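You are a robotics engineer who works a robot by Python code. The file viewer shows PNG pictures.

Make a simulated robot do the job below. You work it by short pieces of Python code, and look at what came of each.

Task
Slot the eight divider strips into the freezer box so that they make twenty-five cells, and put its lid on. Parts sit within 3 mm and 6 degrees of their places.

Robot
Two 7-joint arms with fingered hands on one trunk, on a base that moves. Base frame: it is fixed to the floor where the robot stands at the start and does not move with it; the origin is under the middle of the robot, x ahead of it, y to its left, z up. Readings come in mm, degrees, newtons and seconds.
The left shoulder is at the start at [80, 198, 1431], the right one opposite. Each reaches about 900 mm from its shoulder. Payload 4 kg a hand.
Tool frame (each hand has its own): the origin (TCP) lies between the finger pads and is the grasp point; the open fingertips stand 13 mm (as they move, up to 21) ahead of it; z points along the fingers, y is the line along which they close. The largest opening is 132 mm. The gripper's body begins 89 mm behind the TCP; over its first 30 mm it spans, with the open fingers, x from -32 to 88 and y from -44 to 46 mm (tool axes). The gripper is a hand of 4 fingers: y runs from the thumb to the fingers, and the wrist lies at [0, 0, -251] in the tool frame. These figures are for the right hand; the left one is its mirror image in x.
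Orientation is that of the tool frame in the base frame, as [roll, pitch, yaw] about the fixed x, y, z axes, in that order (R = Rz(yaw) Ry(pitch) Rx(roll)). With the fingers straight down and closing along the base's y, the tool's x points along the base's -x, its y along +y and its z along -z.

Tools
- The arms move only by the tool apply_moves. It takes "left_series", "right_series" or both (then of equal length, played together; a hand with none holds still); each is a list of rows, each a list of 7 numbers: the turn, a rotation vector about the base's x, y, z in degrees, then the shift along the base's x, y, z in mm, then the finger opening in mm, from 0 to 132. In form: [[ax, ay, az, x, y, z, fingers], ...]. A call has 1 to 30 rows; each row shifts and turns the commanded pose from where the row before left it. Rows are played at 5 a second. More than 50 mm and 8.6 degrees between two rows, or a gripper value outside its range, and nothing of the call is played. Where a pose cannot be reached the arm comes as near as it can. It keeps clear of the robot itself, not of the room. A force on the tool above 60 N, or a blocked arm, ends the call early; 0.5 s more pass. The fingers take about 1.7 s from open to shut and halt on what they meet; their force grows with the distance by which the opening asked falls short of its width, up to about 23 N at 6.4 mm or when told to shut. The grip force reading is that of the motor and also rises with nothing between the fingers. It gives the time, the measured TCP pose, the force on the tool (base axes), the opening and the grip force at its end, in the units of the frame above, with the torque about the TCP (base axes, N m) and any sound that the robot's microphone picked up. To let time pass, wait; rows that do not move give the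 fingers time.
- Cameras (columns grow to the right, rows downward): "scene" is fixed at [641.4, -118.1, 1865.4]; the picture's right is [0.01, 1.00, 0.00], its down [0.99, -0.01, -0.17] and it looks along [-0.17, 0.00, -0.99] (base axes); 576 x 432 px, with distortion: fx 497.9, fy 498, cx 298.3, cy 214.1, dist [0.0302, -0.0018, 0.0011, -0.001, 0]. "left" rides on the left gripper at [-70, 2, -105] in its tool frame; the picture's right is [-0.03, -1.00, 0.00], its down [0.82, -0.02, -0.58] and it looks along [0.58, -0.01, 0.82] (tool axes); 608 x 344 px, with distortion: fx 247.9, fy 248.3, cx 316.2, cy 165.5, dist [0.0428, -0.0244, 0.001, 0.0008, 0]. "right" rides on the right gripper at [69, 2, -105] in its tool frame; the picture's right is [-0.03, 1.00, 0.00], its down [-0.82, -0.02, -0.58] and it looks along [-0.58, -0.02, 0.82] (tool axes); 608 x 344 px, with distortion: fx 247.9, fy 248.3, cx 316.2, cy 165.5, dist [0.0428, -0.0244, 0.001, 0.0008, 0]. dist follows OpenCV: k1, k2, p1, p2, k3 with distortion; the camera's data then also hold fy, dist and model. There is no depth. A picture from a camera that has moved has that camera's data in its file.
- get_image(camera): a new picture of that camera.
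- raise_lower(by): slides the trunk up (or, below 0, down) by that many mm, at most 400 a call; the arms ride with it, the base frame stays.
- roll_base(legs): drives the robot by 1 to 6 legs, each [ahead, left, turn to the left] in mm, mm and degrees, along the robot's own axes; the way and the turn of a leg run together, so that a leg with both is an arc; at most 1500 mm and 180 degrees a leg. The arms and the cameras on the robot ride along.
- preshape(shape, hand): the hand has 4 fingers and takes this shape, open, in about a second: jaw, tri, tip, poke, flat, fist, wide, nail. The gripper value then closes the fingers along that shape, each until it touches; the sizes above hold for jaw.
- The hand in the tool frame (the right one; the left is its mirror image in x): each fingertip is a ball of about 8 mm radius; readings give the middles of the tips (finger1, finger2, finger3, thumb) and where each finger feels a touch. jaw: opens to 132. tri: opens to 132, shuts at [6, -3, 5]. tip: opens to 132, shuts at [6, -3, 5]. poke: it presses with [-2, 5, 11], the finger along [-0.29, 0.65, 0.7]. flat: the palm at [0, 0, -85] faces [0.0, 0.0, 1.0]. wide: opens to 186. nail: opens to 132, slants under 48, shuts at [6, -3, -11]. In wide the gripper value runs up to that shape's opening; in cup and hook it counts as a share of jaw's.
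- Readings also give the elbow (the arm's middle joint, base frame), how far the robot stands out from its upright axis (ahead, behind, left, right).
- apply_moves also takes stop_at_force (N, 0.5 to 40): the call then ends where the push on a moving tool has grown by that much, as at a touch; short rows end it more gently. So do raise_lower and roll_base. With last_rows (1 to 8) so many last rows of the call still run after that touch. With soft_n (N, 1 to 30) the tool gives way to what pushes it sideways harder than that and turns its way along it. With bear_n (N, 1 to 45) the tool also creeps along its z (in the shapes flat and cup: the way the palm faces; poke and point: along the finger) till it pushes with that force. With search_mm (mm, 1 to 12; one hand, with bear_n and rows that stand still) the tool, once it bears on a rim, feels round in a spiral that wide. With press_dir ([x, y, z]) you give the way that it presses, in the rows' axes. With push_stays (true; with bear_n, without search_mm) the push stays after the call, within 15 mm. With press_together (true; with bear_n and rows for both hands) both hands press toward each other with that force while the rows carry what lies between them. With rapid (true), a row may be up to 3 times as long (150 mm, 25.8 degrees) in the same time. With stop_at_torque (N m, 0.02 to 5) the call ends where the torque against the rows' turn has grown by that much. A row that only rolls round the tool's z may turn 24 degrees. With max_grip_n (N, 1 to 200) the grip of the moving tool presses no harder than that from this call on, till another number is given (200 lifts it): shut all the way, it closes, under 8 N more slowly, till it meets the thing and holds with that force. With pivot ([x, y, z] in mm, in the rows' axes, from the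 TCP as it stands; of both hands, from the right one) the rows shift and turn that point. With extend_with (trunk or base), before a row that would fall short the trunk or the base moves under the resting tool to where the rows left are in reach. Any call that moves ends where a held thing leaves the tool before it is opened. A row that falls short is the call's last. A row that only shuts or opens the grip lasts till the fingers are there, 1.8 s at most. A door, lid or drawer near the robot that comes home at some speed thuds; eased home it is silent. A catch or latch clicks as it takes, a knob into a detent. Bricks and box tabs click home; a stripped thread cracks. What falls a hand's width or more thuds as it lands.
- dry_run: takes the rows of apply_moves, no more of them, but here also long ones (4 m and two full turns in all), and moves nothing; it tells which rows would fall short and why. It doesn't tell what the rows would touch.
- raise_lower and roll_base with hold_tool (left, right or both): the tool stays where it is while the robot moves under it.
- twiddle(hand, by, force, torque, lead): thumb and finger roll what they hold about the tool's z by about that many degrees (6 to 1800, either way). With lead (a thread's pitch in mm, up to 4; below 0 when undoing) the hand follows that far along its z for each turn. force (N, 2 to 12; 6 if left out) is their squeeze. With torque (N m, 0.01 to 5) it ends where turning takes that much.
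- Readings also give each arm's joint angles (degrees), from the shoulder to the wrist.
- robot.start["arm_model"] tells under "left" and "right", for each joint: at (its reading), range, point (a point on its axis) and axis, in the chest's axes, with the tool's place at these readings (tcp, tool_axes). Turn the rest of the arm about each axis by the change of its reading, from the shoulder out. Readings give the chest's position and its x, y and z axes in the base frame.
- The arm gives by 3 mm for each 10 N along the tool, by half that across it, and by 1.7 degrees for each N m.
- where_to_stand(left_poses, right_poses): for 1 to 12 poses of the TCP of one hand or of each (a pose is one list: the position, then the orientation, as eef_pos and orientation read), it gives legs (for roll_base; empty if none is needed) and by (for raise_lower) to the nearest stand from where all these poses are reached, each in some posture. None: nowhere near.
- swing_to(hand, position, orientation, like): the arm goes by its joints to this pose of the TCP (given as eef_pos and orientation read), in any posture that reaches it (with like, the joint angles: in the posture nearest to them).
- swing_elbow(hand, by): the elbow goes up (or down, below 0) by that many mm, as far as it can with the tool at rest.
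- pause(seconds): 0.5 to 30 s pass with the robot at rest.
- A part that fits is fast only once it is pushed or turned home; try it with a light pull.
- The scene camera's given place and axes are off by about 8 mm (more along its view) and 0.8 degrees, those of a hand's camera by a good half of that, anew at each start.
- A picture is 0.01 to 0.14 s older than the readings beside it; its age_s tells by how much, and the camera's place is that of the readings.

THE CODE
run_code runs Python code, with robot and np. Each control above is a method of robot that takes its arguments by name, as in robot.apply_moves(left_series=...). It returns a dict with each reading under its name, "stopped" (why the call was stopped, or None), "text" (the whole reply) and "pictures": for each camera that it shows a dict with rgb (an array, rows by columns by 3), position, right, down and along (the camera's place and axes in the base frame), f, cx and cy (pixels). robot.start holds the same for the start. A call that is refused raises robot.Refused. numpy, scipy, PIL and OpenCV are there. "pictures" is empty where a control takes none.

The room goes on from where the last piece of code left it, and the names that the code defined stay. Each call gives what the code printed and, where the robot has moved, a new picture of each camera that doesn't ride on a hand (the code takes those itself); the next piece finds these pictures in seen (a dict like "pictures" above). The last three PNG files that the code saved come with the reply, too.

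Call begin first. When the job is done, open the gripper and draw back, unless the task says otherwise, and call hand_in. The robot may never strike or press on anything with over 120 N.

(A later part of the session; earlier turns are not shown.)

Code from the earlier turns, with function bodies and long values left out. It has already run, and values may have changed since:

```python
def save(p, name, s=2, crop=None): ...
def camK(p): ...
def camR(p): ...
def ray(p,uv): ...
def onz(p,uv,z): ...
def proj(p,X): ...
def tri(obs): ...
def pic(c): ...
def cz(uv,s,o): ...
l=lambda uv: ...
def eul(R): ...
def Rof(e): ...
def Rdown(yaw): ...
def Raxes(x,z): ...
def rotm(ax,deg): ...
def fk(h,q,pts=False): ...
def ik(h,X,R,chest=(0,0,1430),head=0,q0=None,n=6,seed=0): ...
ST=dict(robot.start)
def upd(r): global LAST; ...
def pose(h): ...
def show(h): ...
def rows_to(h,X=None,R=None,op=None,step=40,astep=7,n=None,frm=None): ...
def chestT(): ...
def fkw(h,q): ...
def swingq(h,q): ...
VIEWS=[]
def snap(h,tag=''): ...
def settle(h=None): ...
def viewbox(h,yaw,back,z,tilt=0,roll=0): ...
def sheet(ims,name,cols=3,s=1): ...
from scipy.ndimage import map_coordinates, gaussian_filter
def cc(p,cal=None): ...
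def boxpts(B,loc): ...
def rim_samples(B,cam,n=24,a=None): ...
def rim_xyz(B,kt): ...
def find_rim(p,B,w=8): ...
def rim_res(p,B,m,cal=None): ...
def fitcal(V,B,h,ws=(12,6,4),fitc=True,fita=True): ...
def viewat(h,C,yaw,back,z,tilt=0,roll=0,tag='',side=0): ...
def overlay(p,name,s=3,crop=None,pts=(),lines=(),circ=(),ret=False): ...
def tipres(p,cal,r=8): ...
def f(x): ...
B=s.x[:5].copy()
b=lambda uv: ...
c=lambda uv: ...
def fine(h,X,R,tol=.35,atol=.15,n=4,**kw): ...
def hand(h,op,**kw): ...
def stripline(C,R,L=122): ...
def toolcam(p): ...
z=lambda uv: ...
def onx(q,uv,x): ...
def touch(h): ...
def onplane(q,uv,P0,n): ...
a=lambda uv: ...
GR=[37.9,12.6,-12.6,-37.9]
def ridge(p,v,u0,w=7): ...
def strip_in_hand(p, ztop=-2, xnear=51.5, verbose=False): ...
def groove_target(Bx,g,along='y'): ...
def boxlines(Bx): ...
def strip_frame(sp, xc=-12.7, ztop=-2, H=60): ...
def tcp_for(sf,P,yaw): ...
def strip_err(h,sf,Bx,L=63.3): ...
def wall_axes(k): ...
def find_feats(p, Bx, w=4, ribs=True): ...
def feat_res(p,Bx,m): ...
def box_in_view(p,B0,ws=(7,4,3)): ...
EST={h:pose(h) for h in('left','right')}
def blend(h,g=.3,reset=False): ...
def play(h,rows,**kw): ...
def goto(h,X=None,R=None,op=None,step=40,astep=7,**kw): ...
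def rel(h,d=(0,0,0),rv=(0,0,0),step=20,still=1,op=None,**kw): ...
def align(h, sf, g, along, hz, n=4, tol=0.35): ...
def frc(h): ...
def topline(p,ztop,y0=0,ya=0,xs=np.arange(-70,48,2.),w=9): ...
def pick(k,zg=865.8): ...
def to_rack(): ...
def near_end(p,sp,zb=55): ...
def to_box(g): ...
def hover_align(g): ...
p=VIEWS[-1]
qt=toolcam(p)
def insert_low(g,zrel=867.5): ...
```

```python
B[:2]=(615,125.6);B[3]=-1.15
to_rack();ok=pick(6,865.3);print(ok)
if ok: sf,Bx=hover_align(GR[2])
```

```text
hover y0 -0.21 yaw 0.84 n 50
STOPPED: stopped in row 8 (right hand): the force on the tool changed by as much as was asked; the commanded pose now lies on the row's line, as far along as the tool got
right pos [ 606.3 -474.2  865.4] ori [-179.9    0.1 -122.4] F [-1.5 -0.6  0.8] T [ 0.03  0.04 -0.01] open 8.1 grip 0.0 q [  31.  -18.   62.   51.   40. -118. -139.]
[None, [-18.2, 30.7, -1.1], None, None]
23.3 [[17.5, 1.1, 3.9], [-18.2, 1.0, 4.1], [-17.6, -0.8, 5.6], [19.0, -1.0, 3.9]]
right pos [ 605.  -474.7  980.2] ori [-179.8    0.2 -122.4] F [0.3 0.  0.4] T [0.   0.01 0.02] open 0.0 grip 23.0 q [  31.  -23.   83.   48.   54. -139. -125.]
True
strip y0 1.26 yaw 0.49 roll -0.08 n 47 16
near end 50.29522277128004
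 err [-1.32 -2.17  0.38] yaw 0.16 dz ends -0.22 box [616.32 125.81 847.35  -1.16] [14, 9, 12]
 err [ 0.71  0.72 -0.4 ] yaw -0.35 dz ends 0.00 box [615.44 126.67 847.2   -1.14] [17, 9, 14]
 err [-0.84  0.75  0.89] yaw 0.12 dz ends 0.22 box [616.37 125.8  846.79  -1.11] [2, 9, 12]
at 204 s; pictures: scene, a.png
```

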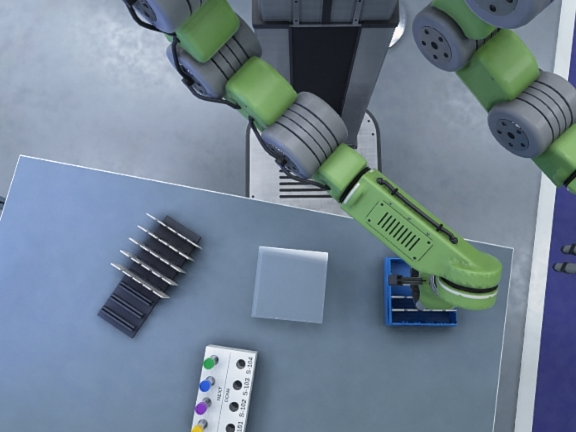

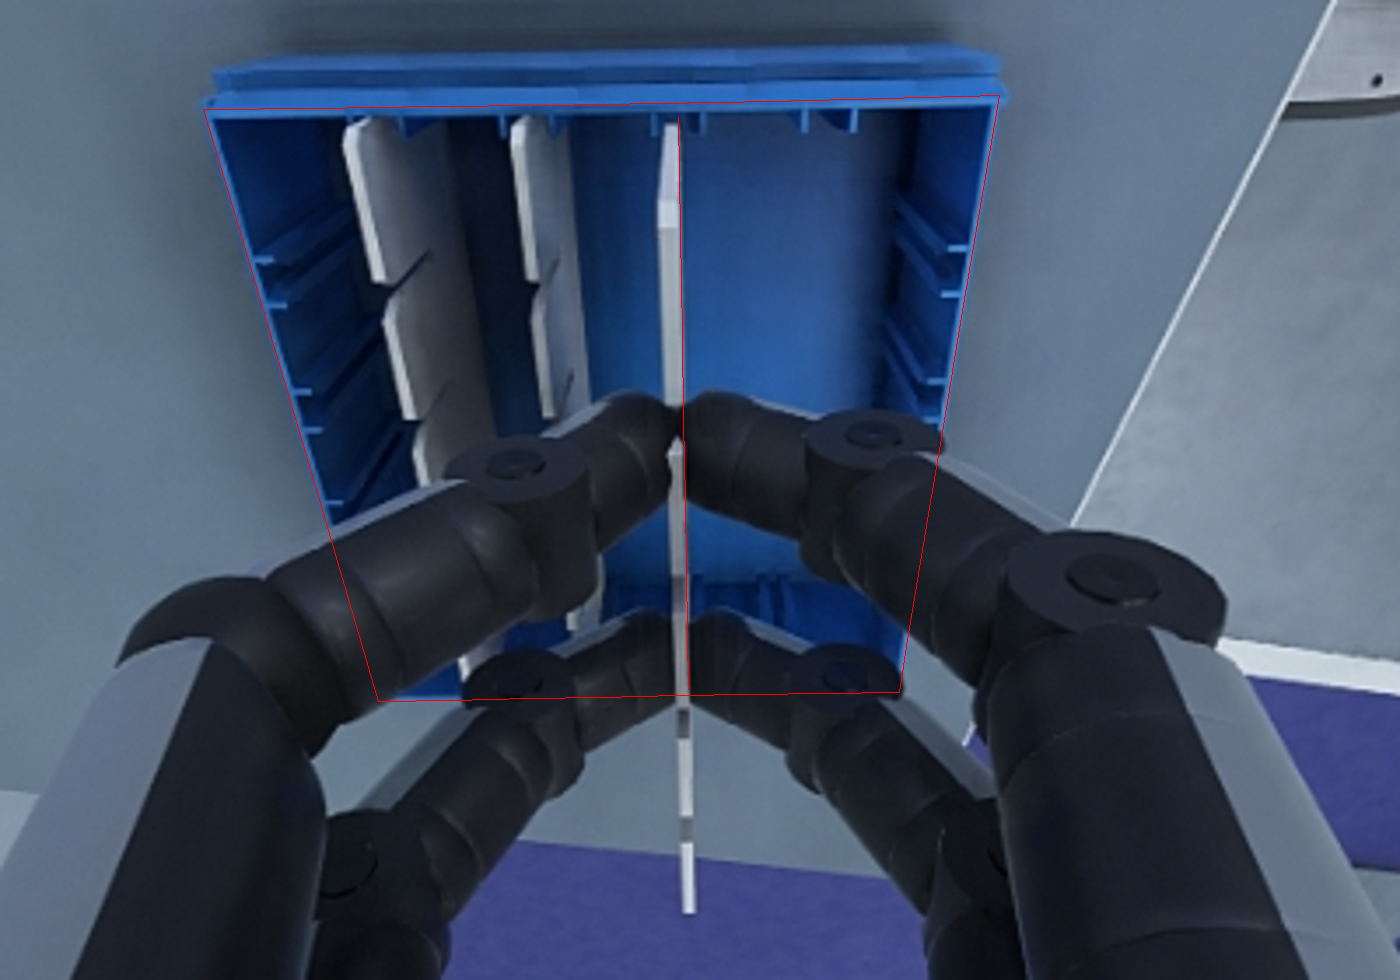

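```python
def find_rim(p,B,w=8):
    q=cc(p);kt=rim_samples(B,q['position'])
    X,X2,X3=rim_xyz(B,kt);u=proj(q,X);u2=proj(q,X2);u3=proj(q,X3)
    t=u2-u;t/=np.linalg.norm(t,axis=1)[:,None];n=np.c_[-t[:,1],t[:,0]];n*=np.sign(((u3-u)*n).sum(1))[:,None]
    im=p['rgb'].astype(float);F=im[...,2]-im[...,0];H,W=F.shape
    s=np.arange(-w,w+.01,.25);res=[]
    for i in range(len(kt)):
        if not(w+3<u[i,0]<W-w-3 and w+3<u[i,1]<H-w-3):continue
        prof=0;br=0
        for d in(-1,0,1):
            P=u[i]+s[:,None]*n[i]+d*t[i];prof=prof+map_coordinates(F,[P[:,1],P[:,0]],order=1)/3;br=br+map_coordinates(im[...,1],[P[:,1],P[:,0]],order=1)/3
        g=-np.gradient(gaussian_filter(prof,2));j=np.argmax(g)
        if j<6 or j>len(s)-9: continue
        if prof[max(0,j-8):j].max()-prof[j+8]<45 or prof[j+8]>70 or br[j+8]<85: continue
        dj=.5*(g[j-1]-g[j+1])/(g[j-1]-2*g[j]+g[j+1])
        res.append((kt[i][0],kt[i][1],*(u[i]+(s[j]+dj*.25)*n[i]),*n[i]))
    return np.array(res).reshape(-1,6)
B[:2]=(615.8,126)
print(box_in_view(VIEWS[-1],B))
print(insert_low(GR[2]))
```

```text
(array([616.43, 125.65, 847.58,  -1.14,  66.04]), [(28, -0.08, 0.17), (9, 0.12, 0.12), (12, 0.01, 0.29)])
strip y0 -0.35 yaw 0.40 roll -0.18 n 51 16
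err [ 0.79 -0.77  5.09]
right pos [604.3 114.3 866.9] ori [179.8  -0.1 -90.5] F [ 0.6 -0.6  0.9] T [ 0.03 -0.03  0.02] open 0.0 grip 22.8 q [ -48.   14.   48.   26.   34. -107.  -97.]
[-0.14 -0.13  0.1 ]
[-0.01 -0.15 -0.26] None
[615.54 126.24 847.08  -1.27  66.04] [(32, -0.03, 0.09), (7, 0.22, 0.08), (13, 0.04, 0.29)]
True
at 212 s; pictures: scene, a.png, b.png
```

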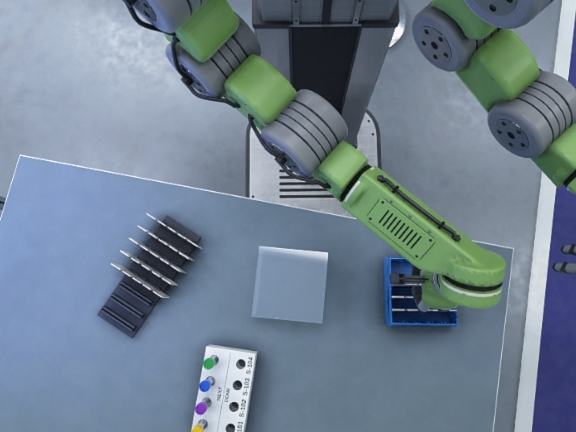

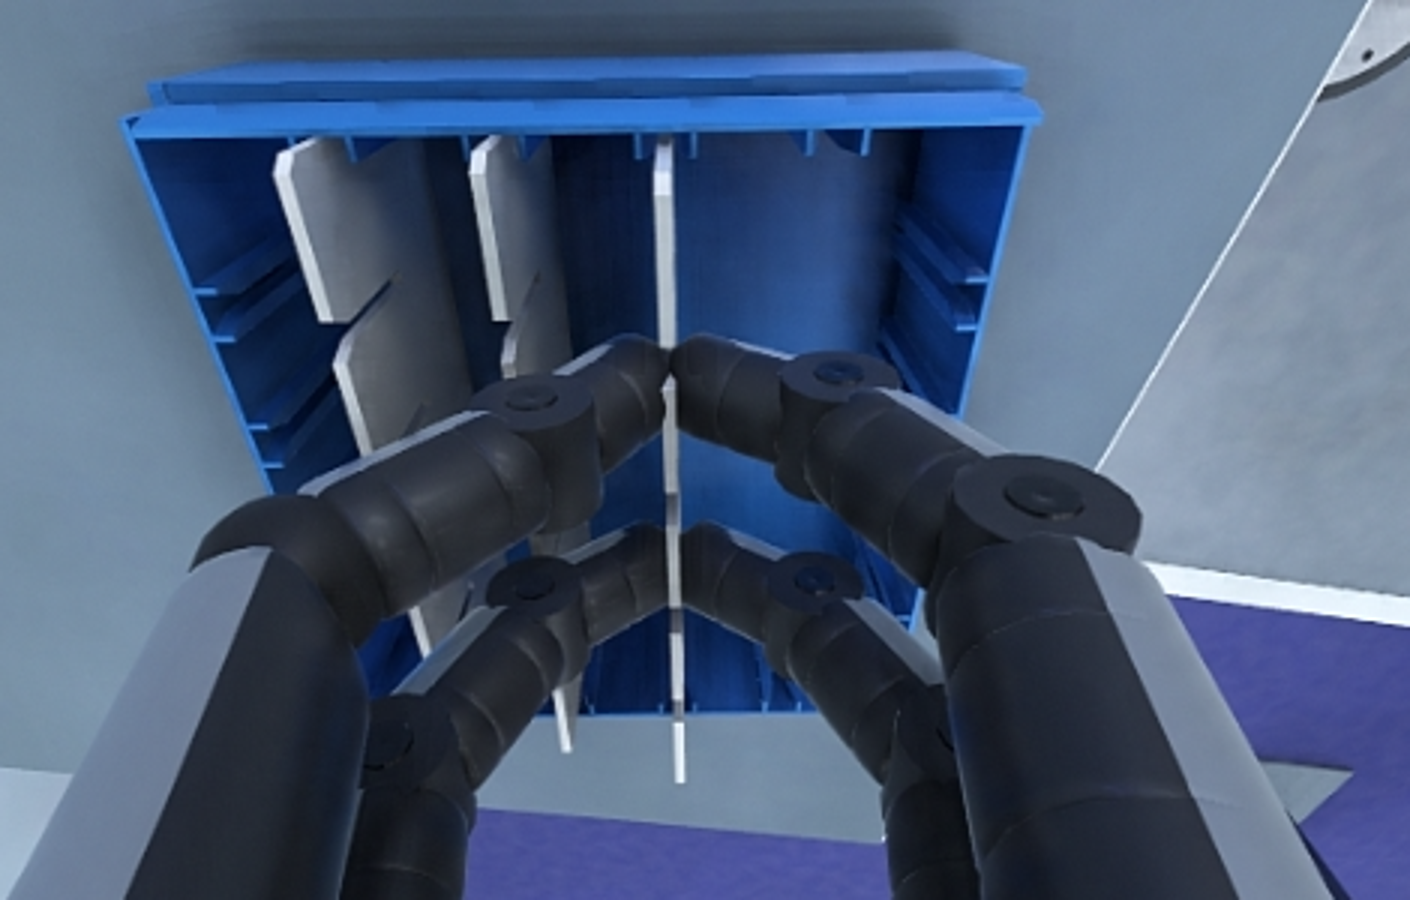

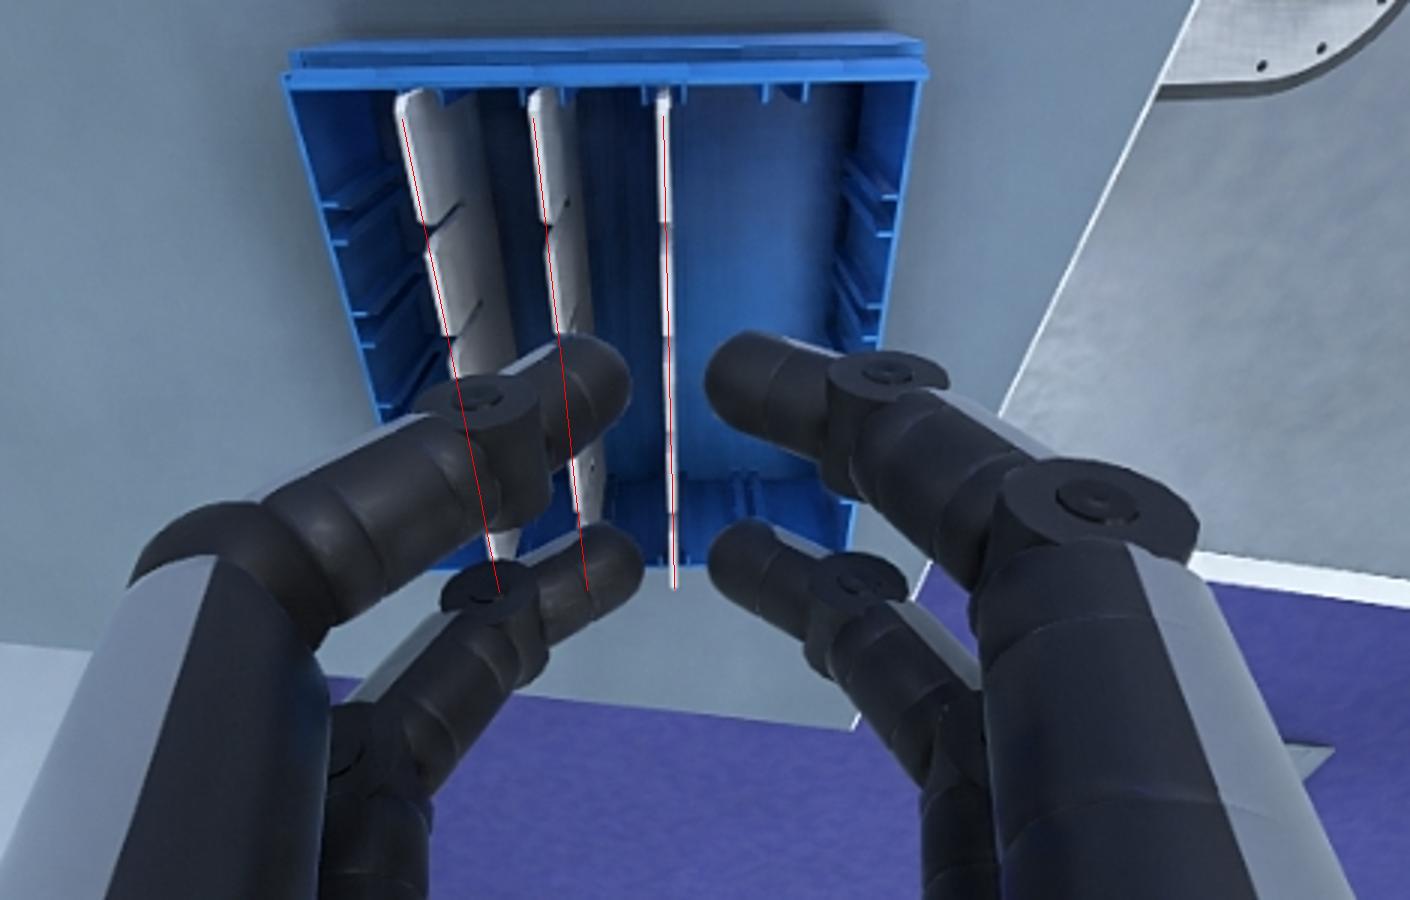

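```python
to_rack();ok=pick(5,865.5);print(ok)
if ok: sf,Bx=hover_align(GR[3])
```

```text
hover y0 -1.53 yaw 1.14 n 48
right pos [ 581.5 -458.1  867.2] ori [-179.9    0.  -122. ] F [ 0.1  1.1 -0.2] T [-0.01 -0.01  0.  ] open 8.5 grip 0.0 q [  31.  -26.   66.   56.   40. -119. -139.]
None
23.3 [[18.4, 1.4, 5.3], [-18.1, 0.6, 4.0], [-17.7, -1.4, 3.9], [17.7, -0.5, 3.6]]
right pos [ 581.  -458.6  981.1] ori [-179.8    0.  -122. ] F [-0.4 -0.3 -0.6] T [-0.02  0.02 -0.01] open 0.0 grip 22.9 q [  31.  -32.   87.   54.   54. -140. -125.]
True
strip y0 1.38 yaw 0.67 roll -0.06 n 39 16
near end 51.724934901183275
 err [-0.55  1.7  -0.69] yaw 0.01 dz ends -0.44 box [615.13 125.7  849.63  -1.17] [30, 6, 13]
 err [ 0.86 -1.54 -0.63] yaw 0.03 dz ends -0.44 box [615.79 126.36 848.77  -1.2 ] [34, 8, 13]
 err [-0.2  -1.75 -0.2 ] yaw 0.00 dz ends -0.44 box [614.55 127.36 849.24  -1.17] [32, 11, 14]
at 236 s; pictures: scene, a.png
```

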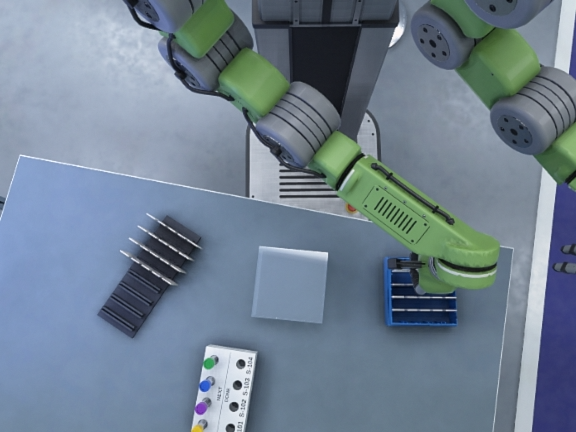

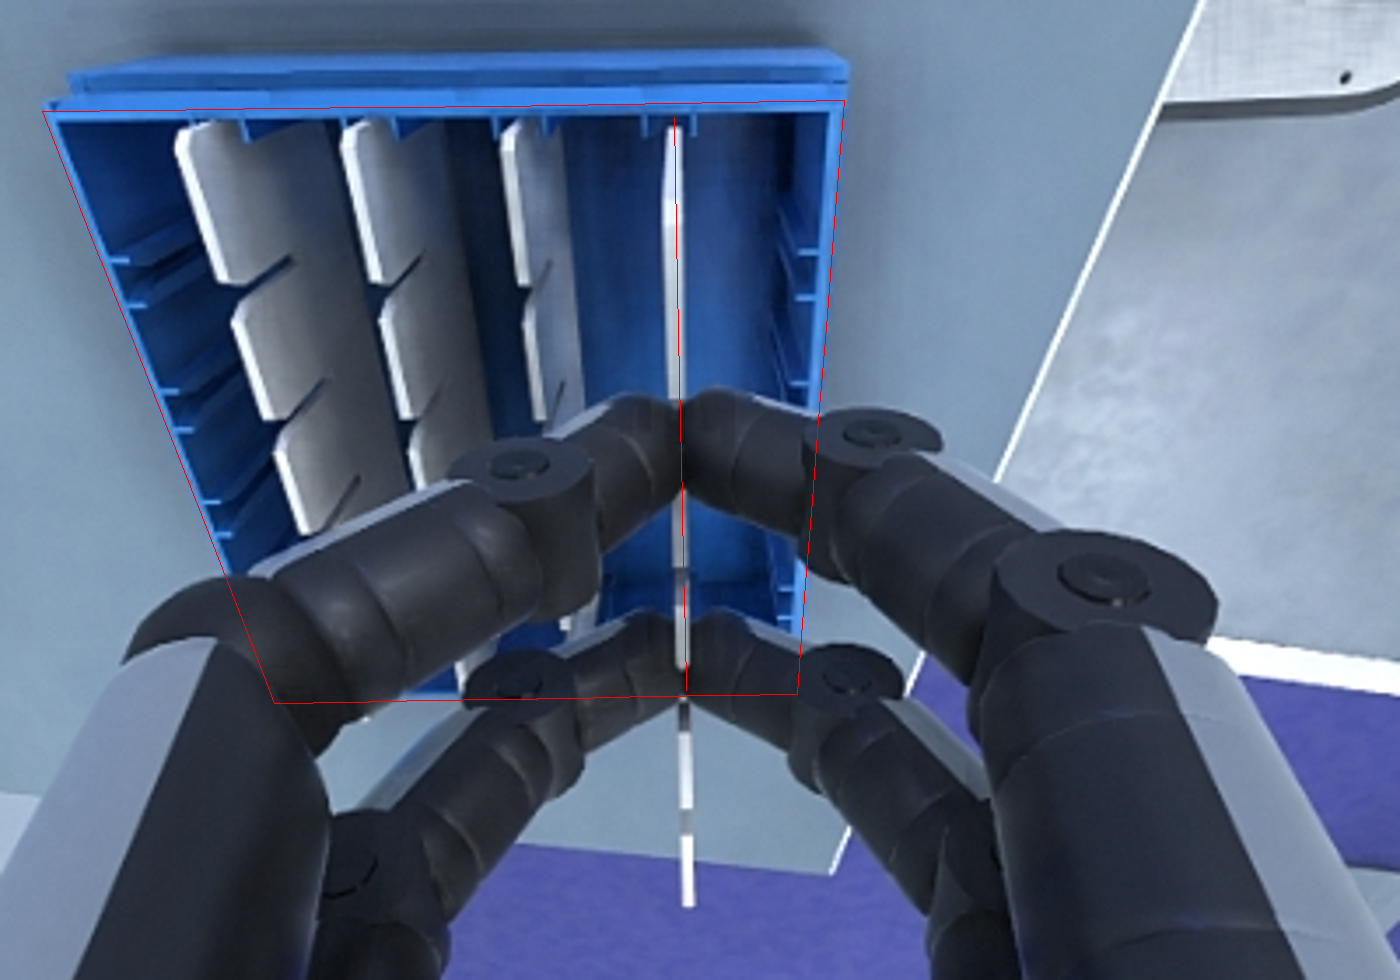

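```python
print(box_in_view(VIEWS[-1],B))
print(insert_low(GR[3],868))
```

```text
(array([614.55, 127.36, 849.24,  -1.17,  66.04]), [(32, -0.11, 0.32), (11, 0.28, 0.08), (14, -0.43, 0.94)])
strip y0 1.24 yaw 0.59 roll -0.03 n 40 16
err [-0.08 -0.29  4.76]
right pos [579.1 114.  868.7] ori [179.9   0.2 -90.5] F [ 0.6 -0.3 -0.2] T [ 0.04 -0.03  0.  ] open 0.0 grip 22.9 q [ -50.    8.   54.   28.   35. -109.  -94.]
[0.51 0.03 0.12]
[ 0.   -0.15  0.06] None
[614.69 127.03 848.8   -1.2   66.04] [(32, -0.1, 0.18), (5, 0.42, 0.15), (10, -0.36, 0.83)]
True
at 243 s; pictures: scene, a.png, b.png
```

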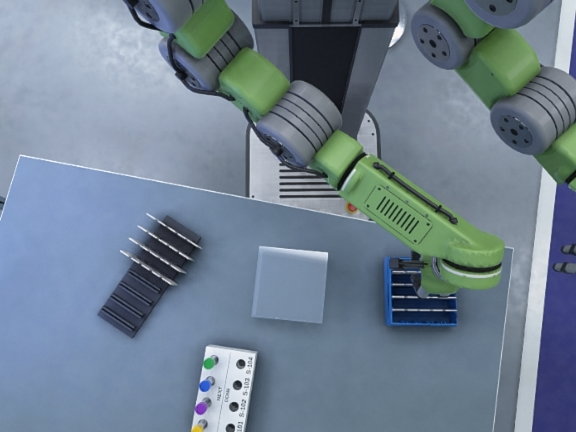

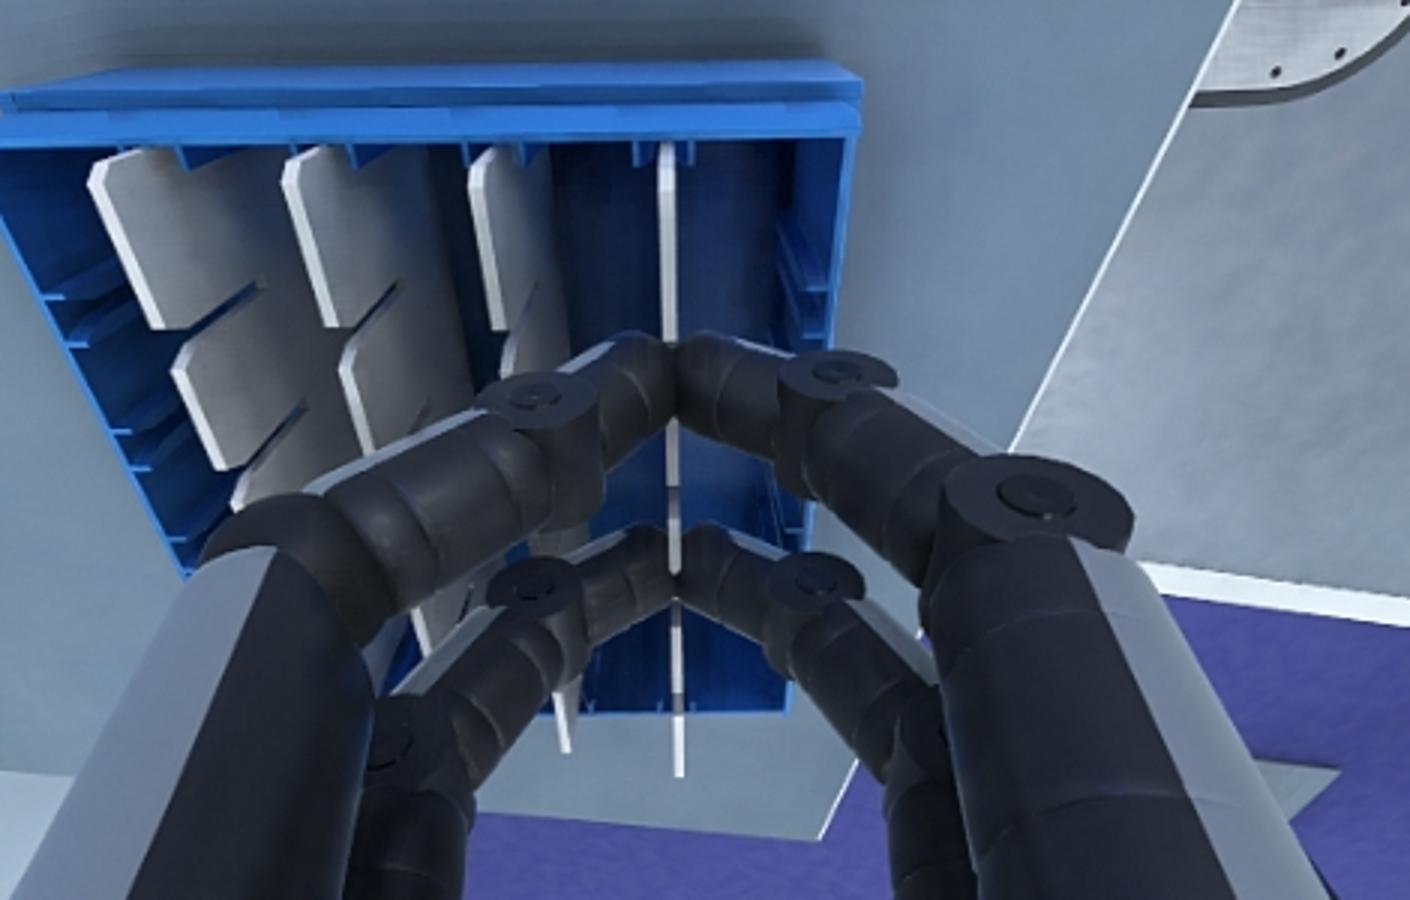

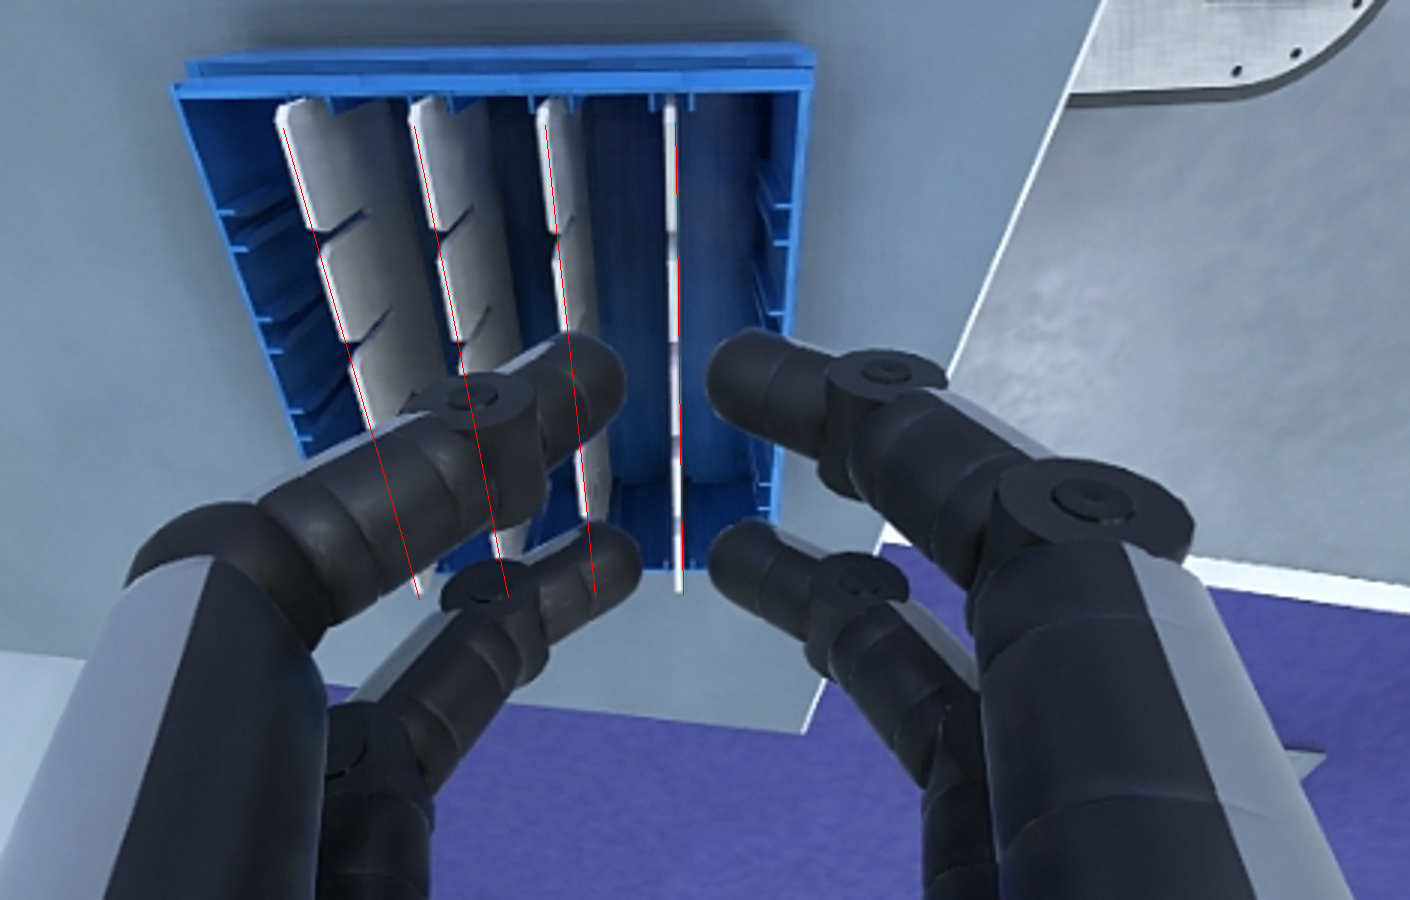

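```python
def rim_samples(B,cam,n=24,a=None):
    a=B[4] if a is None else a
    out=[];cl=rotm([0,0,1],-B[3])@(cam-np.array(B[:3]))
    for k in range(4):
        nrm=rotm([0,0,1],90*k)@[1,0,0]
        if cl@nrm>a-.24*cl[2]: continue
        for t in np.linspace(-.9,.9,n): out.append((k,t))
    return out
print(box_in_view(VIEWS[-1],B))
to_rack();show('right')
ch=(95,-70,1385)
RHr=Raxes((-1,0,0),(0,1,0));RHl=Raxes((1,0,0),(0,-1,0))
qr=ST['right_joint angles'];ql=ST['left_joint angles']
for X,R in [((480,-394,866),Rdown(237.8)),((480,-394,980),Rdown(237.8)),((560,-300,1000),Rdown(180)),((560,-200,1020),rotm([1,0,0],45)@Rdown(180)),((560,-100,1060),RHr),((560,-170,1060),RHr)]:
    print('R',X,ik('right',X,R,ch,q0=qr,n=1)[0])
for X,R in [((603,165,870),Rdown(0)),((603,90,960),Rdown(0)),((580,80,1030),rotm([1,0,0],-45)@Rdown(0)),((560,-42,1060),RHl),((560,30,1060),RHl),((590,-125,850),Rdown(0)),((590,-125,950),Rdown(0))]:
    print('L',X,ik('left',X,R,ch,q0=ql,n=1)[0])
```

```text
(array([615.8 , 127.38, 847.07,  -1.31,  66.04]), [(18, -0.04, 0.1), (5, 0.23, 0.14), (9, 0.01, 0.31)])
right pos [ 642.8 -249.7  983.6] ori [ 179.9   -0.1 -110.1] F [1.2 1.1 0.1] T [-0.02 -0.01  0.  ] open 12.7 grip 0.0 q [  -3.  -30.   90.   48.   54. -140. -103.]
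R (480, -394, 866) (np.float64(0.00014725849083890798), array([  22.55,  -27.85,   53.  ,   74.68,   43.44, -124.32, -126.91]), np.float64(38.15160884208653))
R (480, -394, 980) (np.float64(0.0006141115513972663), array([  22.55,  -35.45,   75.41,   73.37,   61.63, -149.76, -108.72]), np.float64(14.237165407884476))
R (560, -300, 1000) (np.float64(0.0006269718597826146), array([   4.95,  -22.85,   78.31,   57.45,   60.83, -148.75,  -34.15]), np.float64(15.248819145104846))
R (560, -200, 1020) (np.float64(0.0005338081358529933), array([  16.03,  -20.51,   74.32,   50.22,  104.38, -144.72,  -33.47]), np.float64(19.275591675824813))
R (560, -100, 1060) (np.float64(0.00042848559444335526), array([  12.36,  -13.64,   52.42,   47.75,  135.14, -128.22,  -47.6 ]), np.float64(28.856587556063715))
R (560, -170, 1060) (np.float64(0.0009437530920110511), array([  21.81,   -9.97,   56.71,   36.47,  145.63, -145.65,  -38.91]), np.float64(18.345591065313073))
L (603, 165, 870) (np.float64(0.00010298756597686963), array([   4.86,   -9.6 ,   60.37,   42.12,   37.43, -113.77,  -57.38]), np.float64(34.632831914137974))
L (603, 90, 960) (np.float64(0.00026127825185940983), array([  -5.12,  -11.95,   71.02,   46.1 ,   49.13, -133.25,  -35.72]), np.float64(23.981473656365594))
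L (580, 80, 1030) (np.float64(0.0005616943734043421), array([  17.6 ,  -14.56,   75.19,   42.73,  105.18, -146.16,  -34.01]), np.float64(17.843821460101765))
L (560, -42, 1060) (np.float64(0.001023788261534327), array([  11.8 ,  -15.47,   57.54,   42.77,  134.12, -127.25,  -49.94]), np.float64(29.87738240085912))
L (560, 30, 1060) (np.float64(0.007882845643639455), array([  21.55,  -10.73,   59.03,   34.14,  144.76, -145.02,  -40.25]), np.float64(18.978340535149897))
L (590, -125, 850) (np.float64(8.626753653903577e-05), array([ -31.3 ,   10.86,   38.87,   39.76,   35.02, -108.93,  -23.7 ]), np.float64(37.757113342182784))
L (590, -125, 950) (np.float64(0.00018438513683866571), array([ -31.3 ,    4.67,   60.81,   34.9 ,   44.  , -125.21,  -14.72]), np.float64(32.903375304626906))
at 247 s; pictures: scene
```

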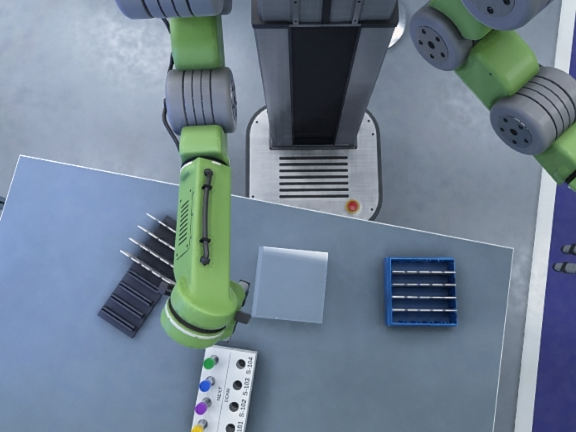

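```python
upd(robot.roll_base(legs=[[-95,0,0]]));print(ST['robot x, y, heading'],ST['chest position'])
for h in('left','right'):EST[h]=pose(h)
B[:2]=(615.6,127);B[3]=-1.25
goto('left',(590,127,930),Rdown(0));rel('left',still=1);show('left')
p=snap('left','box');Bx,info=box_in_view(p,B,ws=(12,6,3));print(Bx,info)
overlay(p,'a.png',3,(90,0,560,300),lines=boxlines(Bx)+[boxpts(Bx,[[g_,-61,14.5],[g_,61,14.5]]) for g_ in GR])
goto('left',(570,200,1000),Rdown(0))
ok=pick(4,865.5);print(ok)
p=snap('right','held');save(p,'b.png',2.5)
```

```text
[87.5, -70.0, -0.1] [85.0, -69.0, 1370.1]
left pos [590.6 131.1 927.6] ori [-180.     0.    -0.2] F [-1.   0.1  0.2] T [0.01 0.02 0.03] open 132.0 grip 0.0 q [   1.  -19.   87.   29.   41. -120.  -50.]
[617.54 125.66 848.02  -1.13  66.04] [(38, -0.07, 0.17), (12, 0.01, 0.07), (11, 0.07, 0.38)]
hover y0 -3.43 yaw 0.93 n 39
right pos [ 555.  -443.6  867.1] ori [ 179.9    0.  -122.3] F [0.6 0.3 0.7] T [-0.03  0.    0.  ] open 7.7 grip 0.1 q [  24.  -14.   67.   42.   39. -117. -133.]
None
22.7 [[18.2, 2.4, 5.0], [-18.1, 1.3, 4.4], [-17.2, -0.7, 4.1], [17.7, 0.0, 4.8]]
right pos [ 557.3 -442.7  981.5] ori [-180.     0.  -122.3] F [ 0.5 -0.4 -0.3] T [-0.02  0.   -0.02] open 0.0 grip 22.7 q [  24.  -16.   85.   38.   50. -135. -122.]
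True
at 265 s; pictures: scene, a.png, b.png
```

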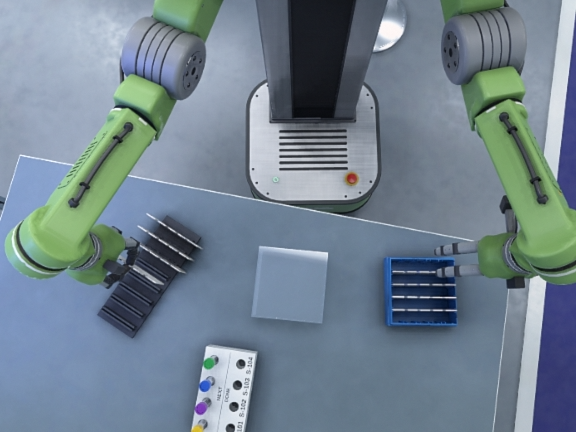

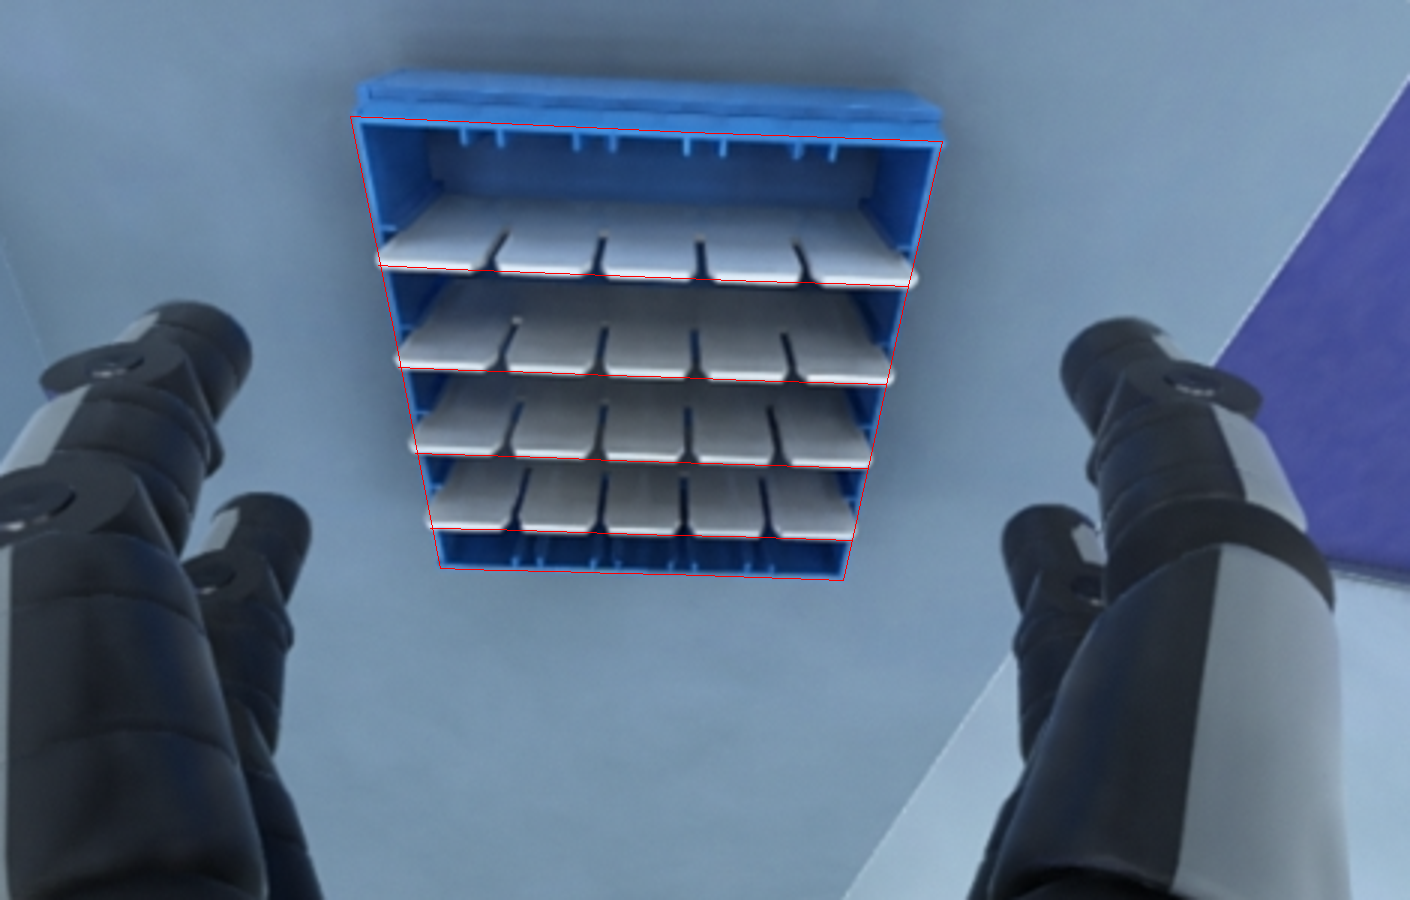

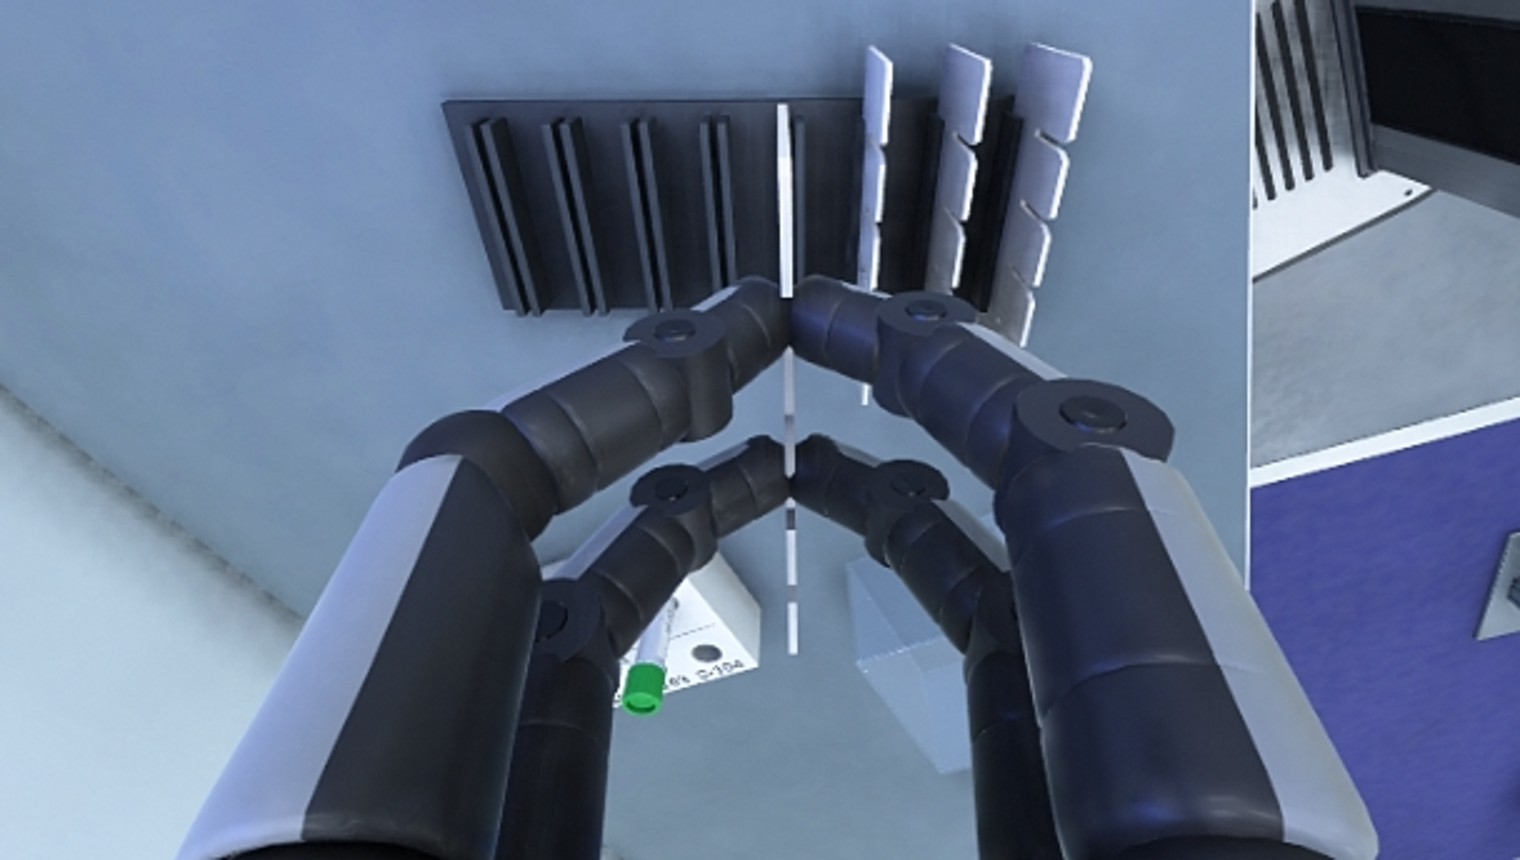

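```python
B[:2]=(617,126);B[3]=-1.2
HP=np.array([560,-100,1060.])
def to_handover():
    goto('right',(560,-320,1000),Rdown(180))
    if ST['stopped']:return False
    goto('right',(560,-200,1025),rotm([1,0,0],45)@Rdown(180),step=30)
    if ST['stopped']:return False
    goto('right',HP,RHr,step=30)
    if ST['stopped']:return False
    goto('left',(570,120,1030),rotm([1,0,0],-45)@Rdown(0),op=20)
    if ST['stopped']:return False
    goto('left',HP+[0,60+35,0],RHl,step=30);rel('left',still=1)
    show('right');show('left');print(ST['chest position'])
    return not ST['stopped']
print(to_handover())
pl=snap('left','ho');pr=snap('right','ho');save(pl,'a.png',2.5);save(pr,'b.png',2.5)
```

```text
right pos [ 559.6  -99.1 1060.2] ori [ 89.9   0.  179.9] F [0.  0.1 0. ] T [ 0.    0.01 -0.01] open 0.0 grip 22.7 q [  12.  -19.   76.   24.  133. -127.  -55.]
left pos [ 561.9   -4.3 1063. ] ori [90.1  0.2  0.3] F [-0.5 -0.5  0.5] T [-0.02  0.02 -0.01] open 18.7 grip 0.1 q [  17.  -16.   79.   15.  137. -135.  -53.]
[90.0, -69.8, 1370.4]
True
at 275 s; pictures: scene, a.png, b.png
```

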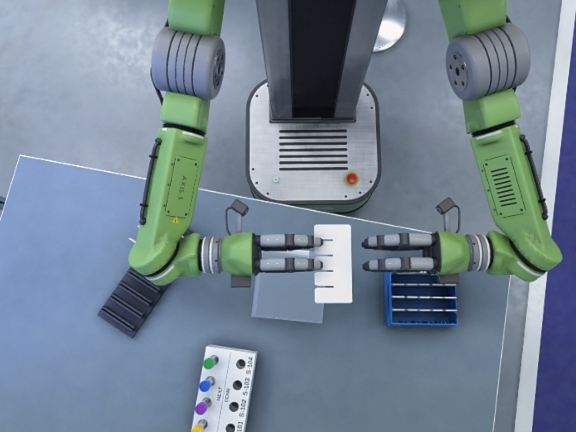

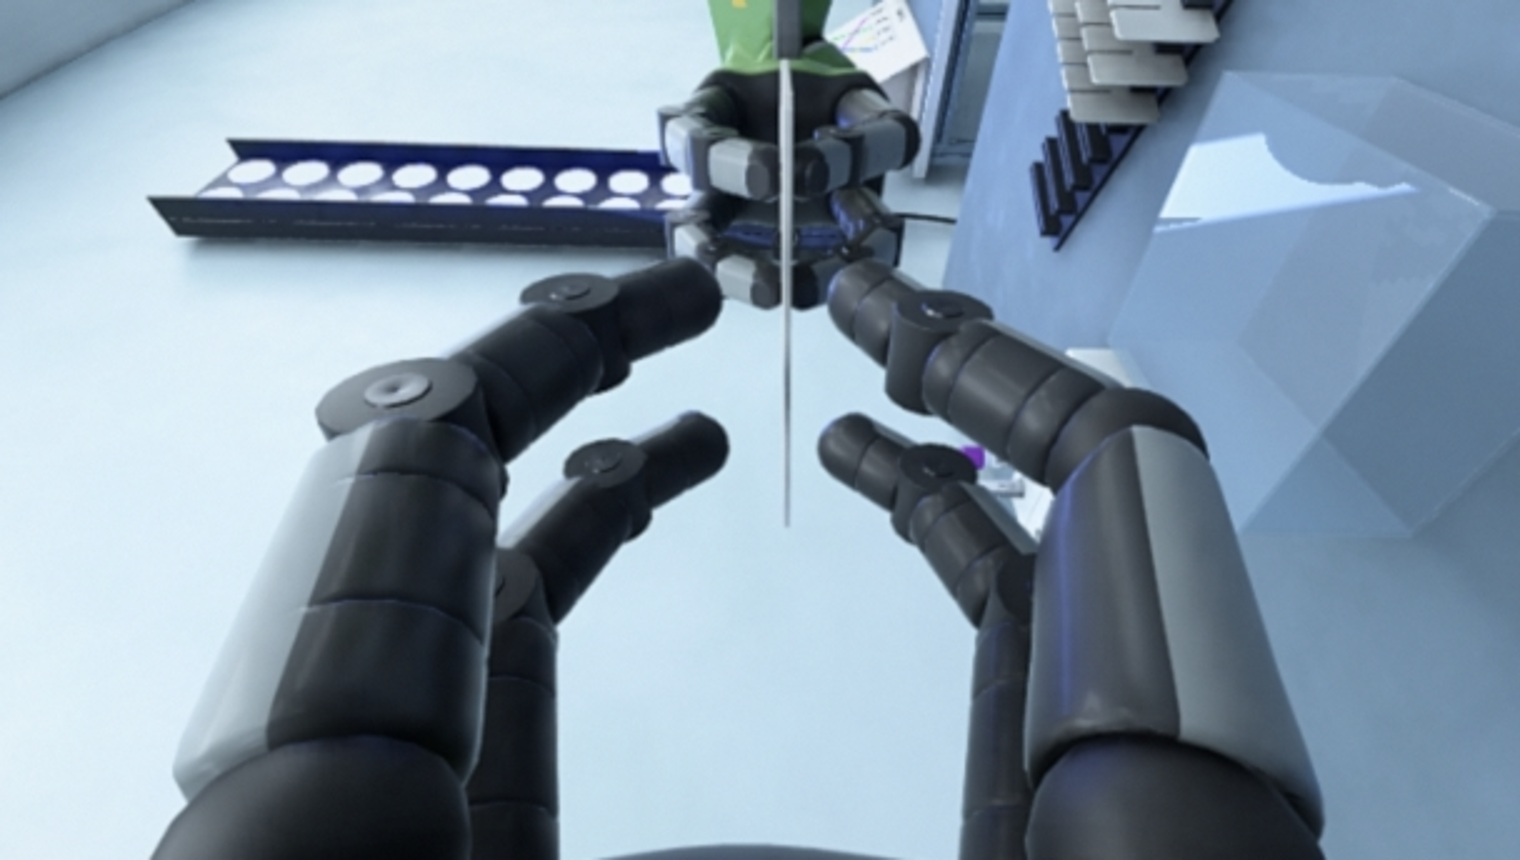

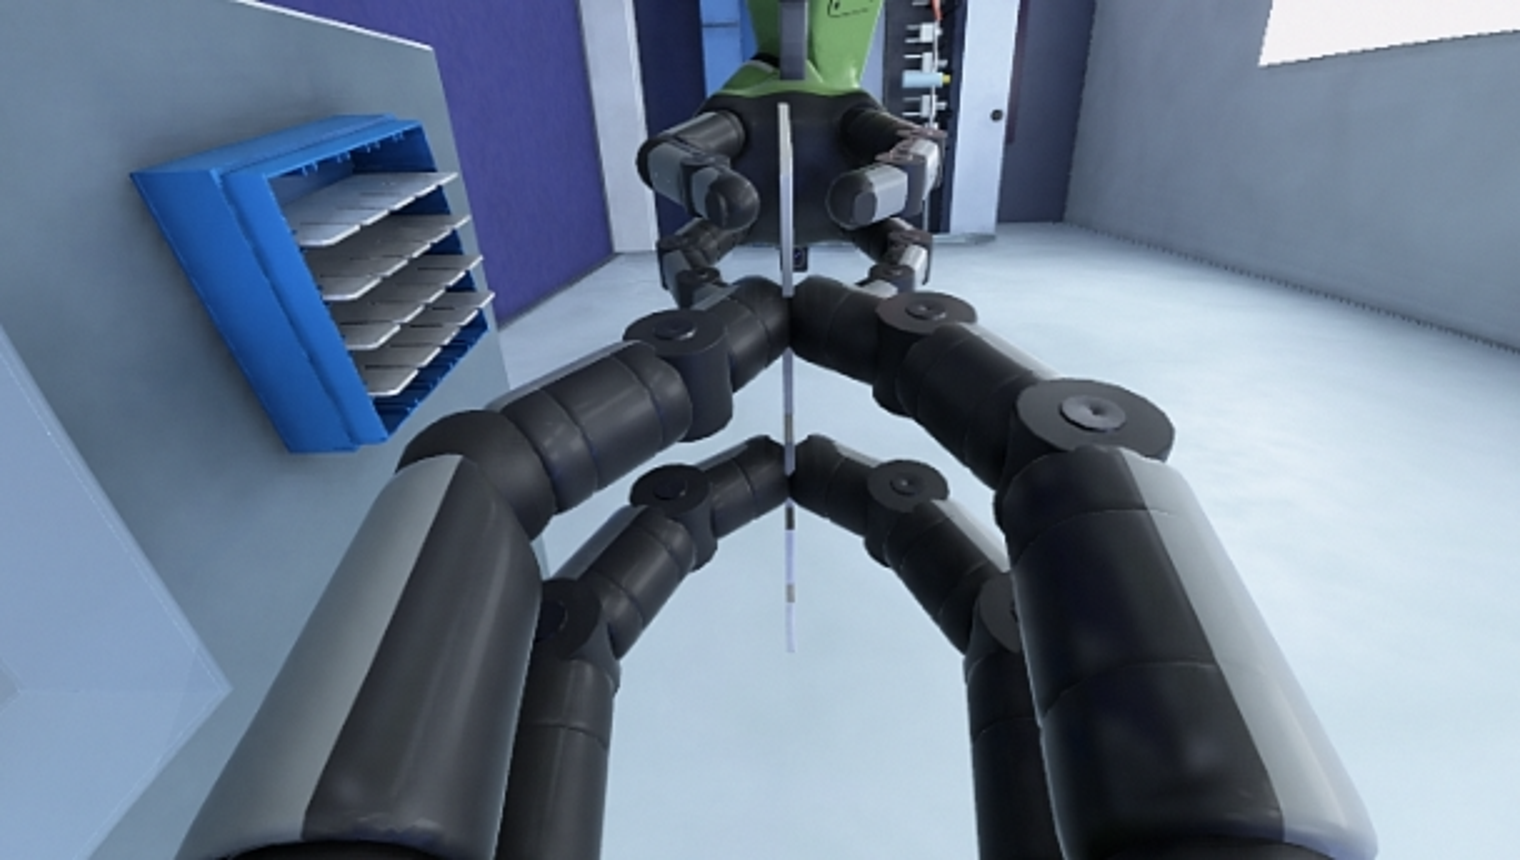

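```python
qt=toolcam(pl);print(qt['position'])
for zz in (33,35,37,39):
    print(zz,onz(qt,[z((786,97)),z((786,300)),z((787,526))],zz))
def rel_strip_left():
    xr,Rr=EST['right'];xl,Rl=EST['left']
    return [Rl.T@(xr+Rr@np.array(v)-xl) for v in([-13.5+61.3,1.5,60],[-13.5-61.3,0,60])]
print(rel_strip_left())
print(near_end(pr,(1.5,.01,0),57))
save(pl,'a.png',8,(280,10,350,220));save(seen['scene'] if False else pic('scene'),'b.png',8,(290,205,400,320))
```

```text
[ -72.68   -2.2  -103.62]
33 [[-52.02  -1.75  33.  ]
 [ -8.8   -2.41  33.  ]
 [ 67.13  -3.85  33.  ]]
35 [[-51.72  -1.75  35.  ]
 [ -7.86  -2.41  35.  ]
 [ 69.18  -3.87  35.  ]]
37 [[-51.42  -1.74  37.  ]
 [ -6.93  -2.42  37.  ]
 [ 71.23  -3.9   37.  ]]
39 [[-51.12  -1.73  39.  ]
 [ -5.99  -2.42  39.  ]
 [ 73.28  -3.92  39.  ]]
[array([-48.11,   0.42,  34.94]), array([74.49, -0.86, 35.18])]
48.93147487966244
at 275 s; pictures: a.png, b.png
```

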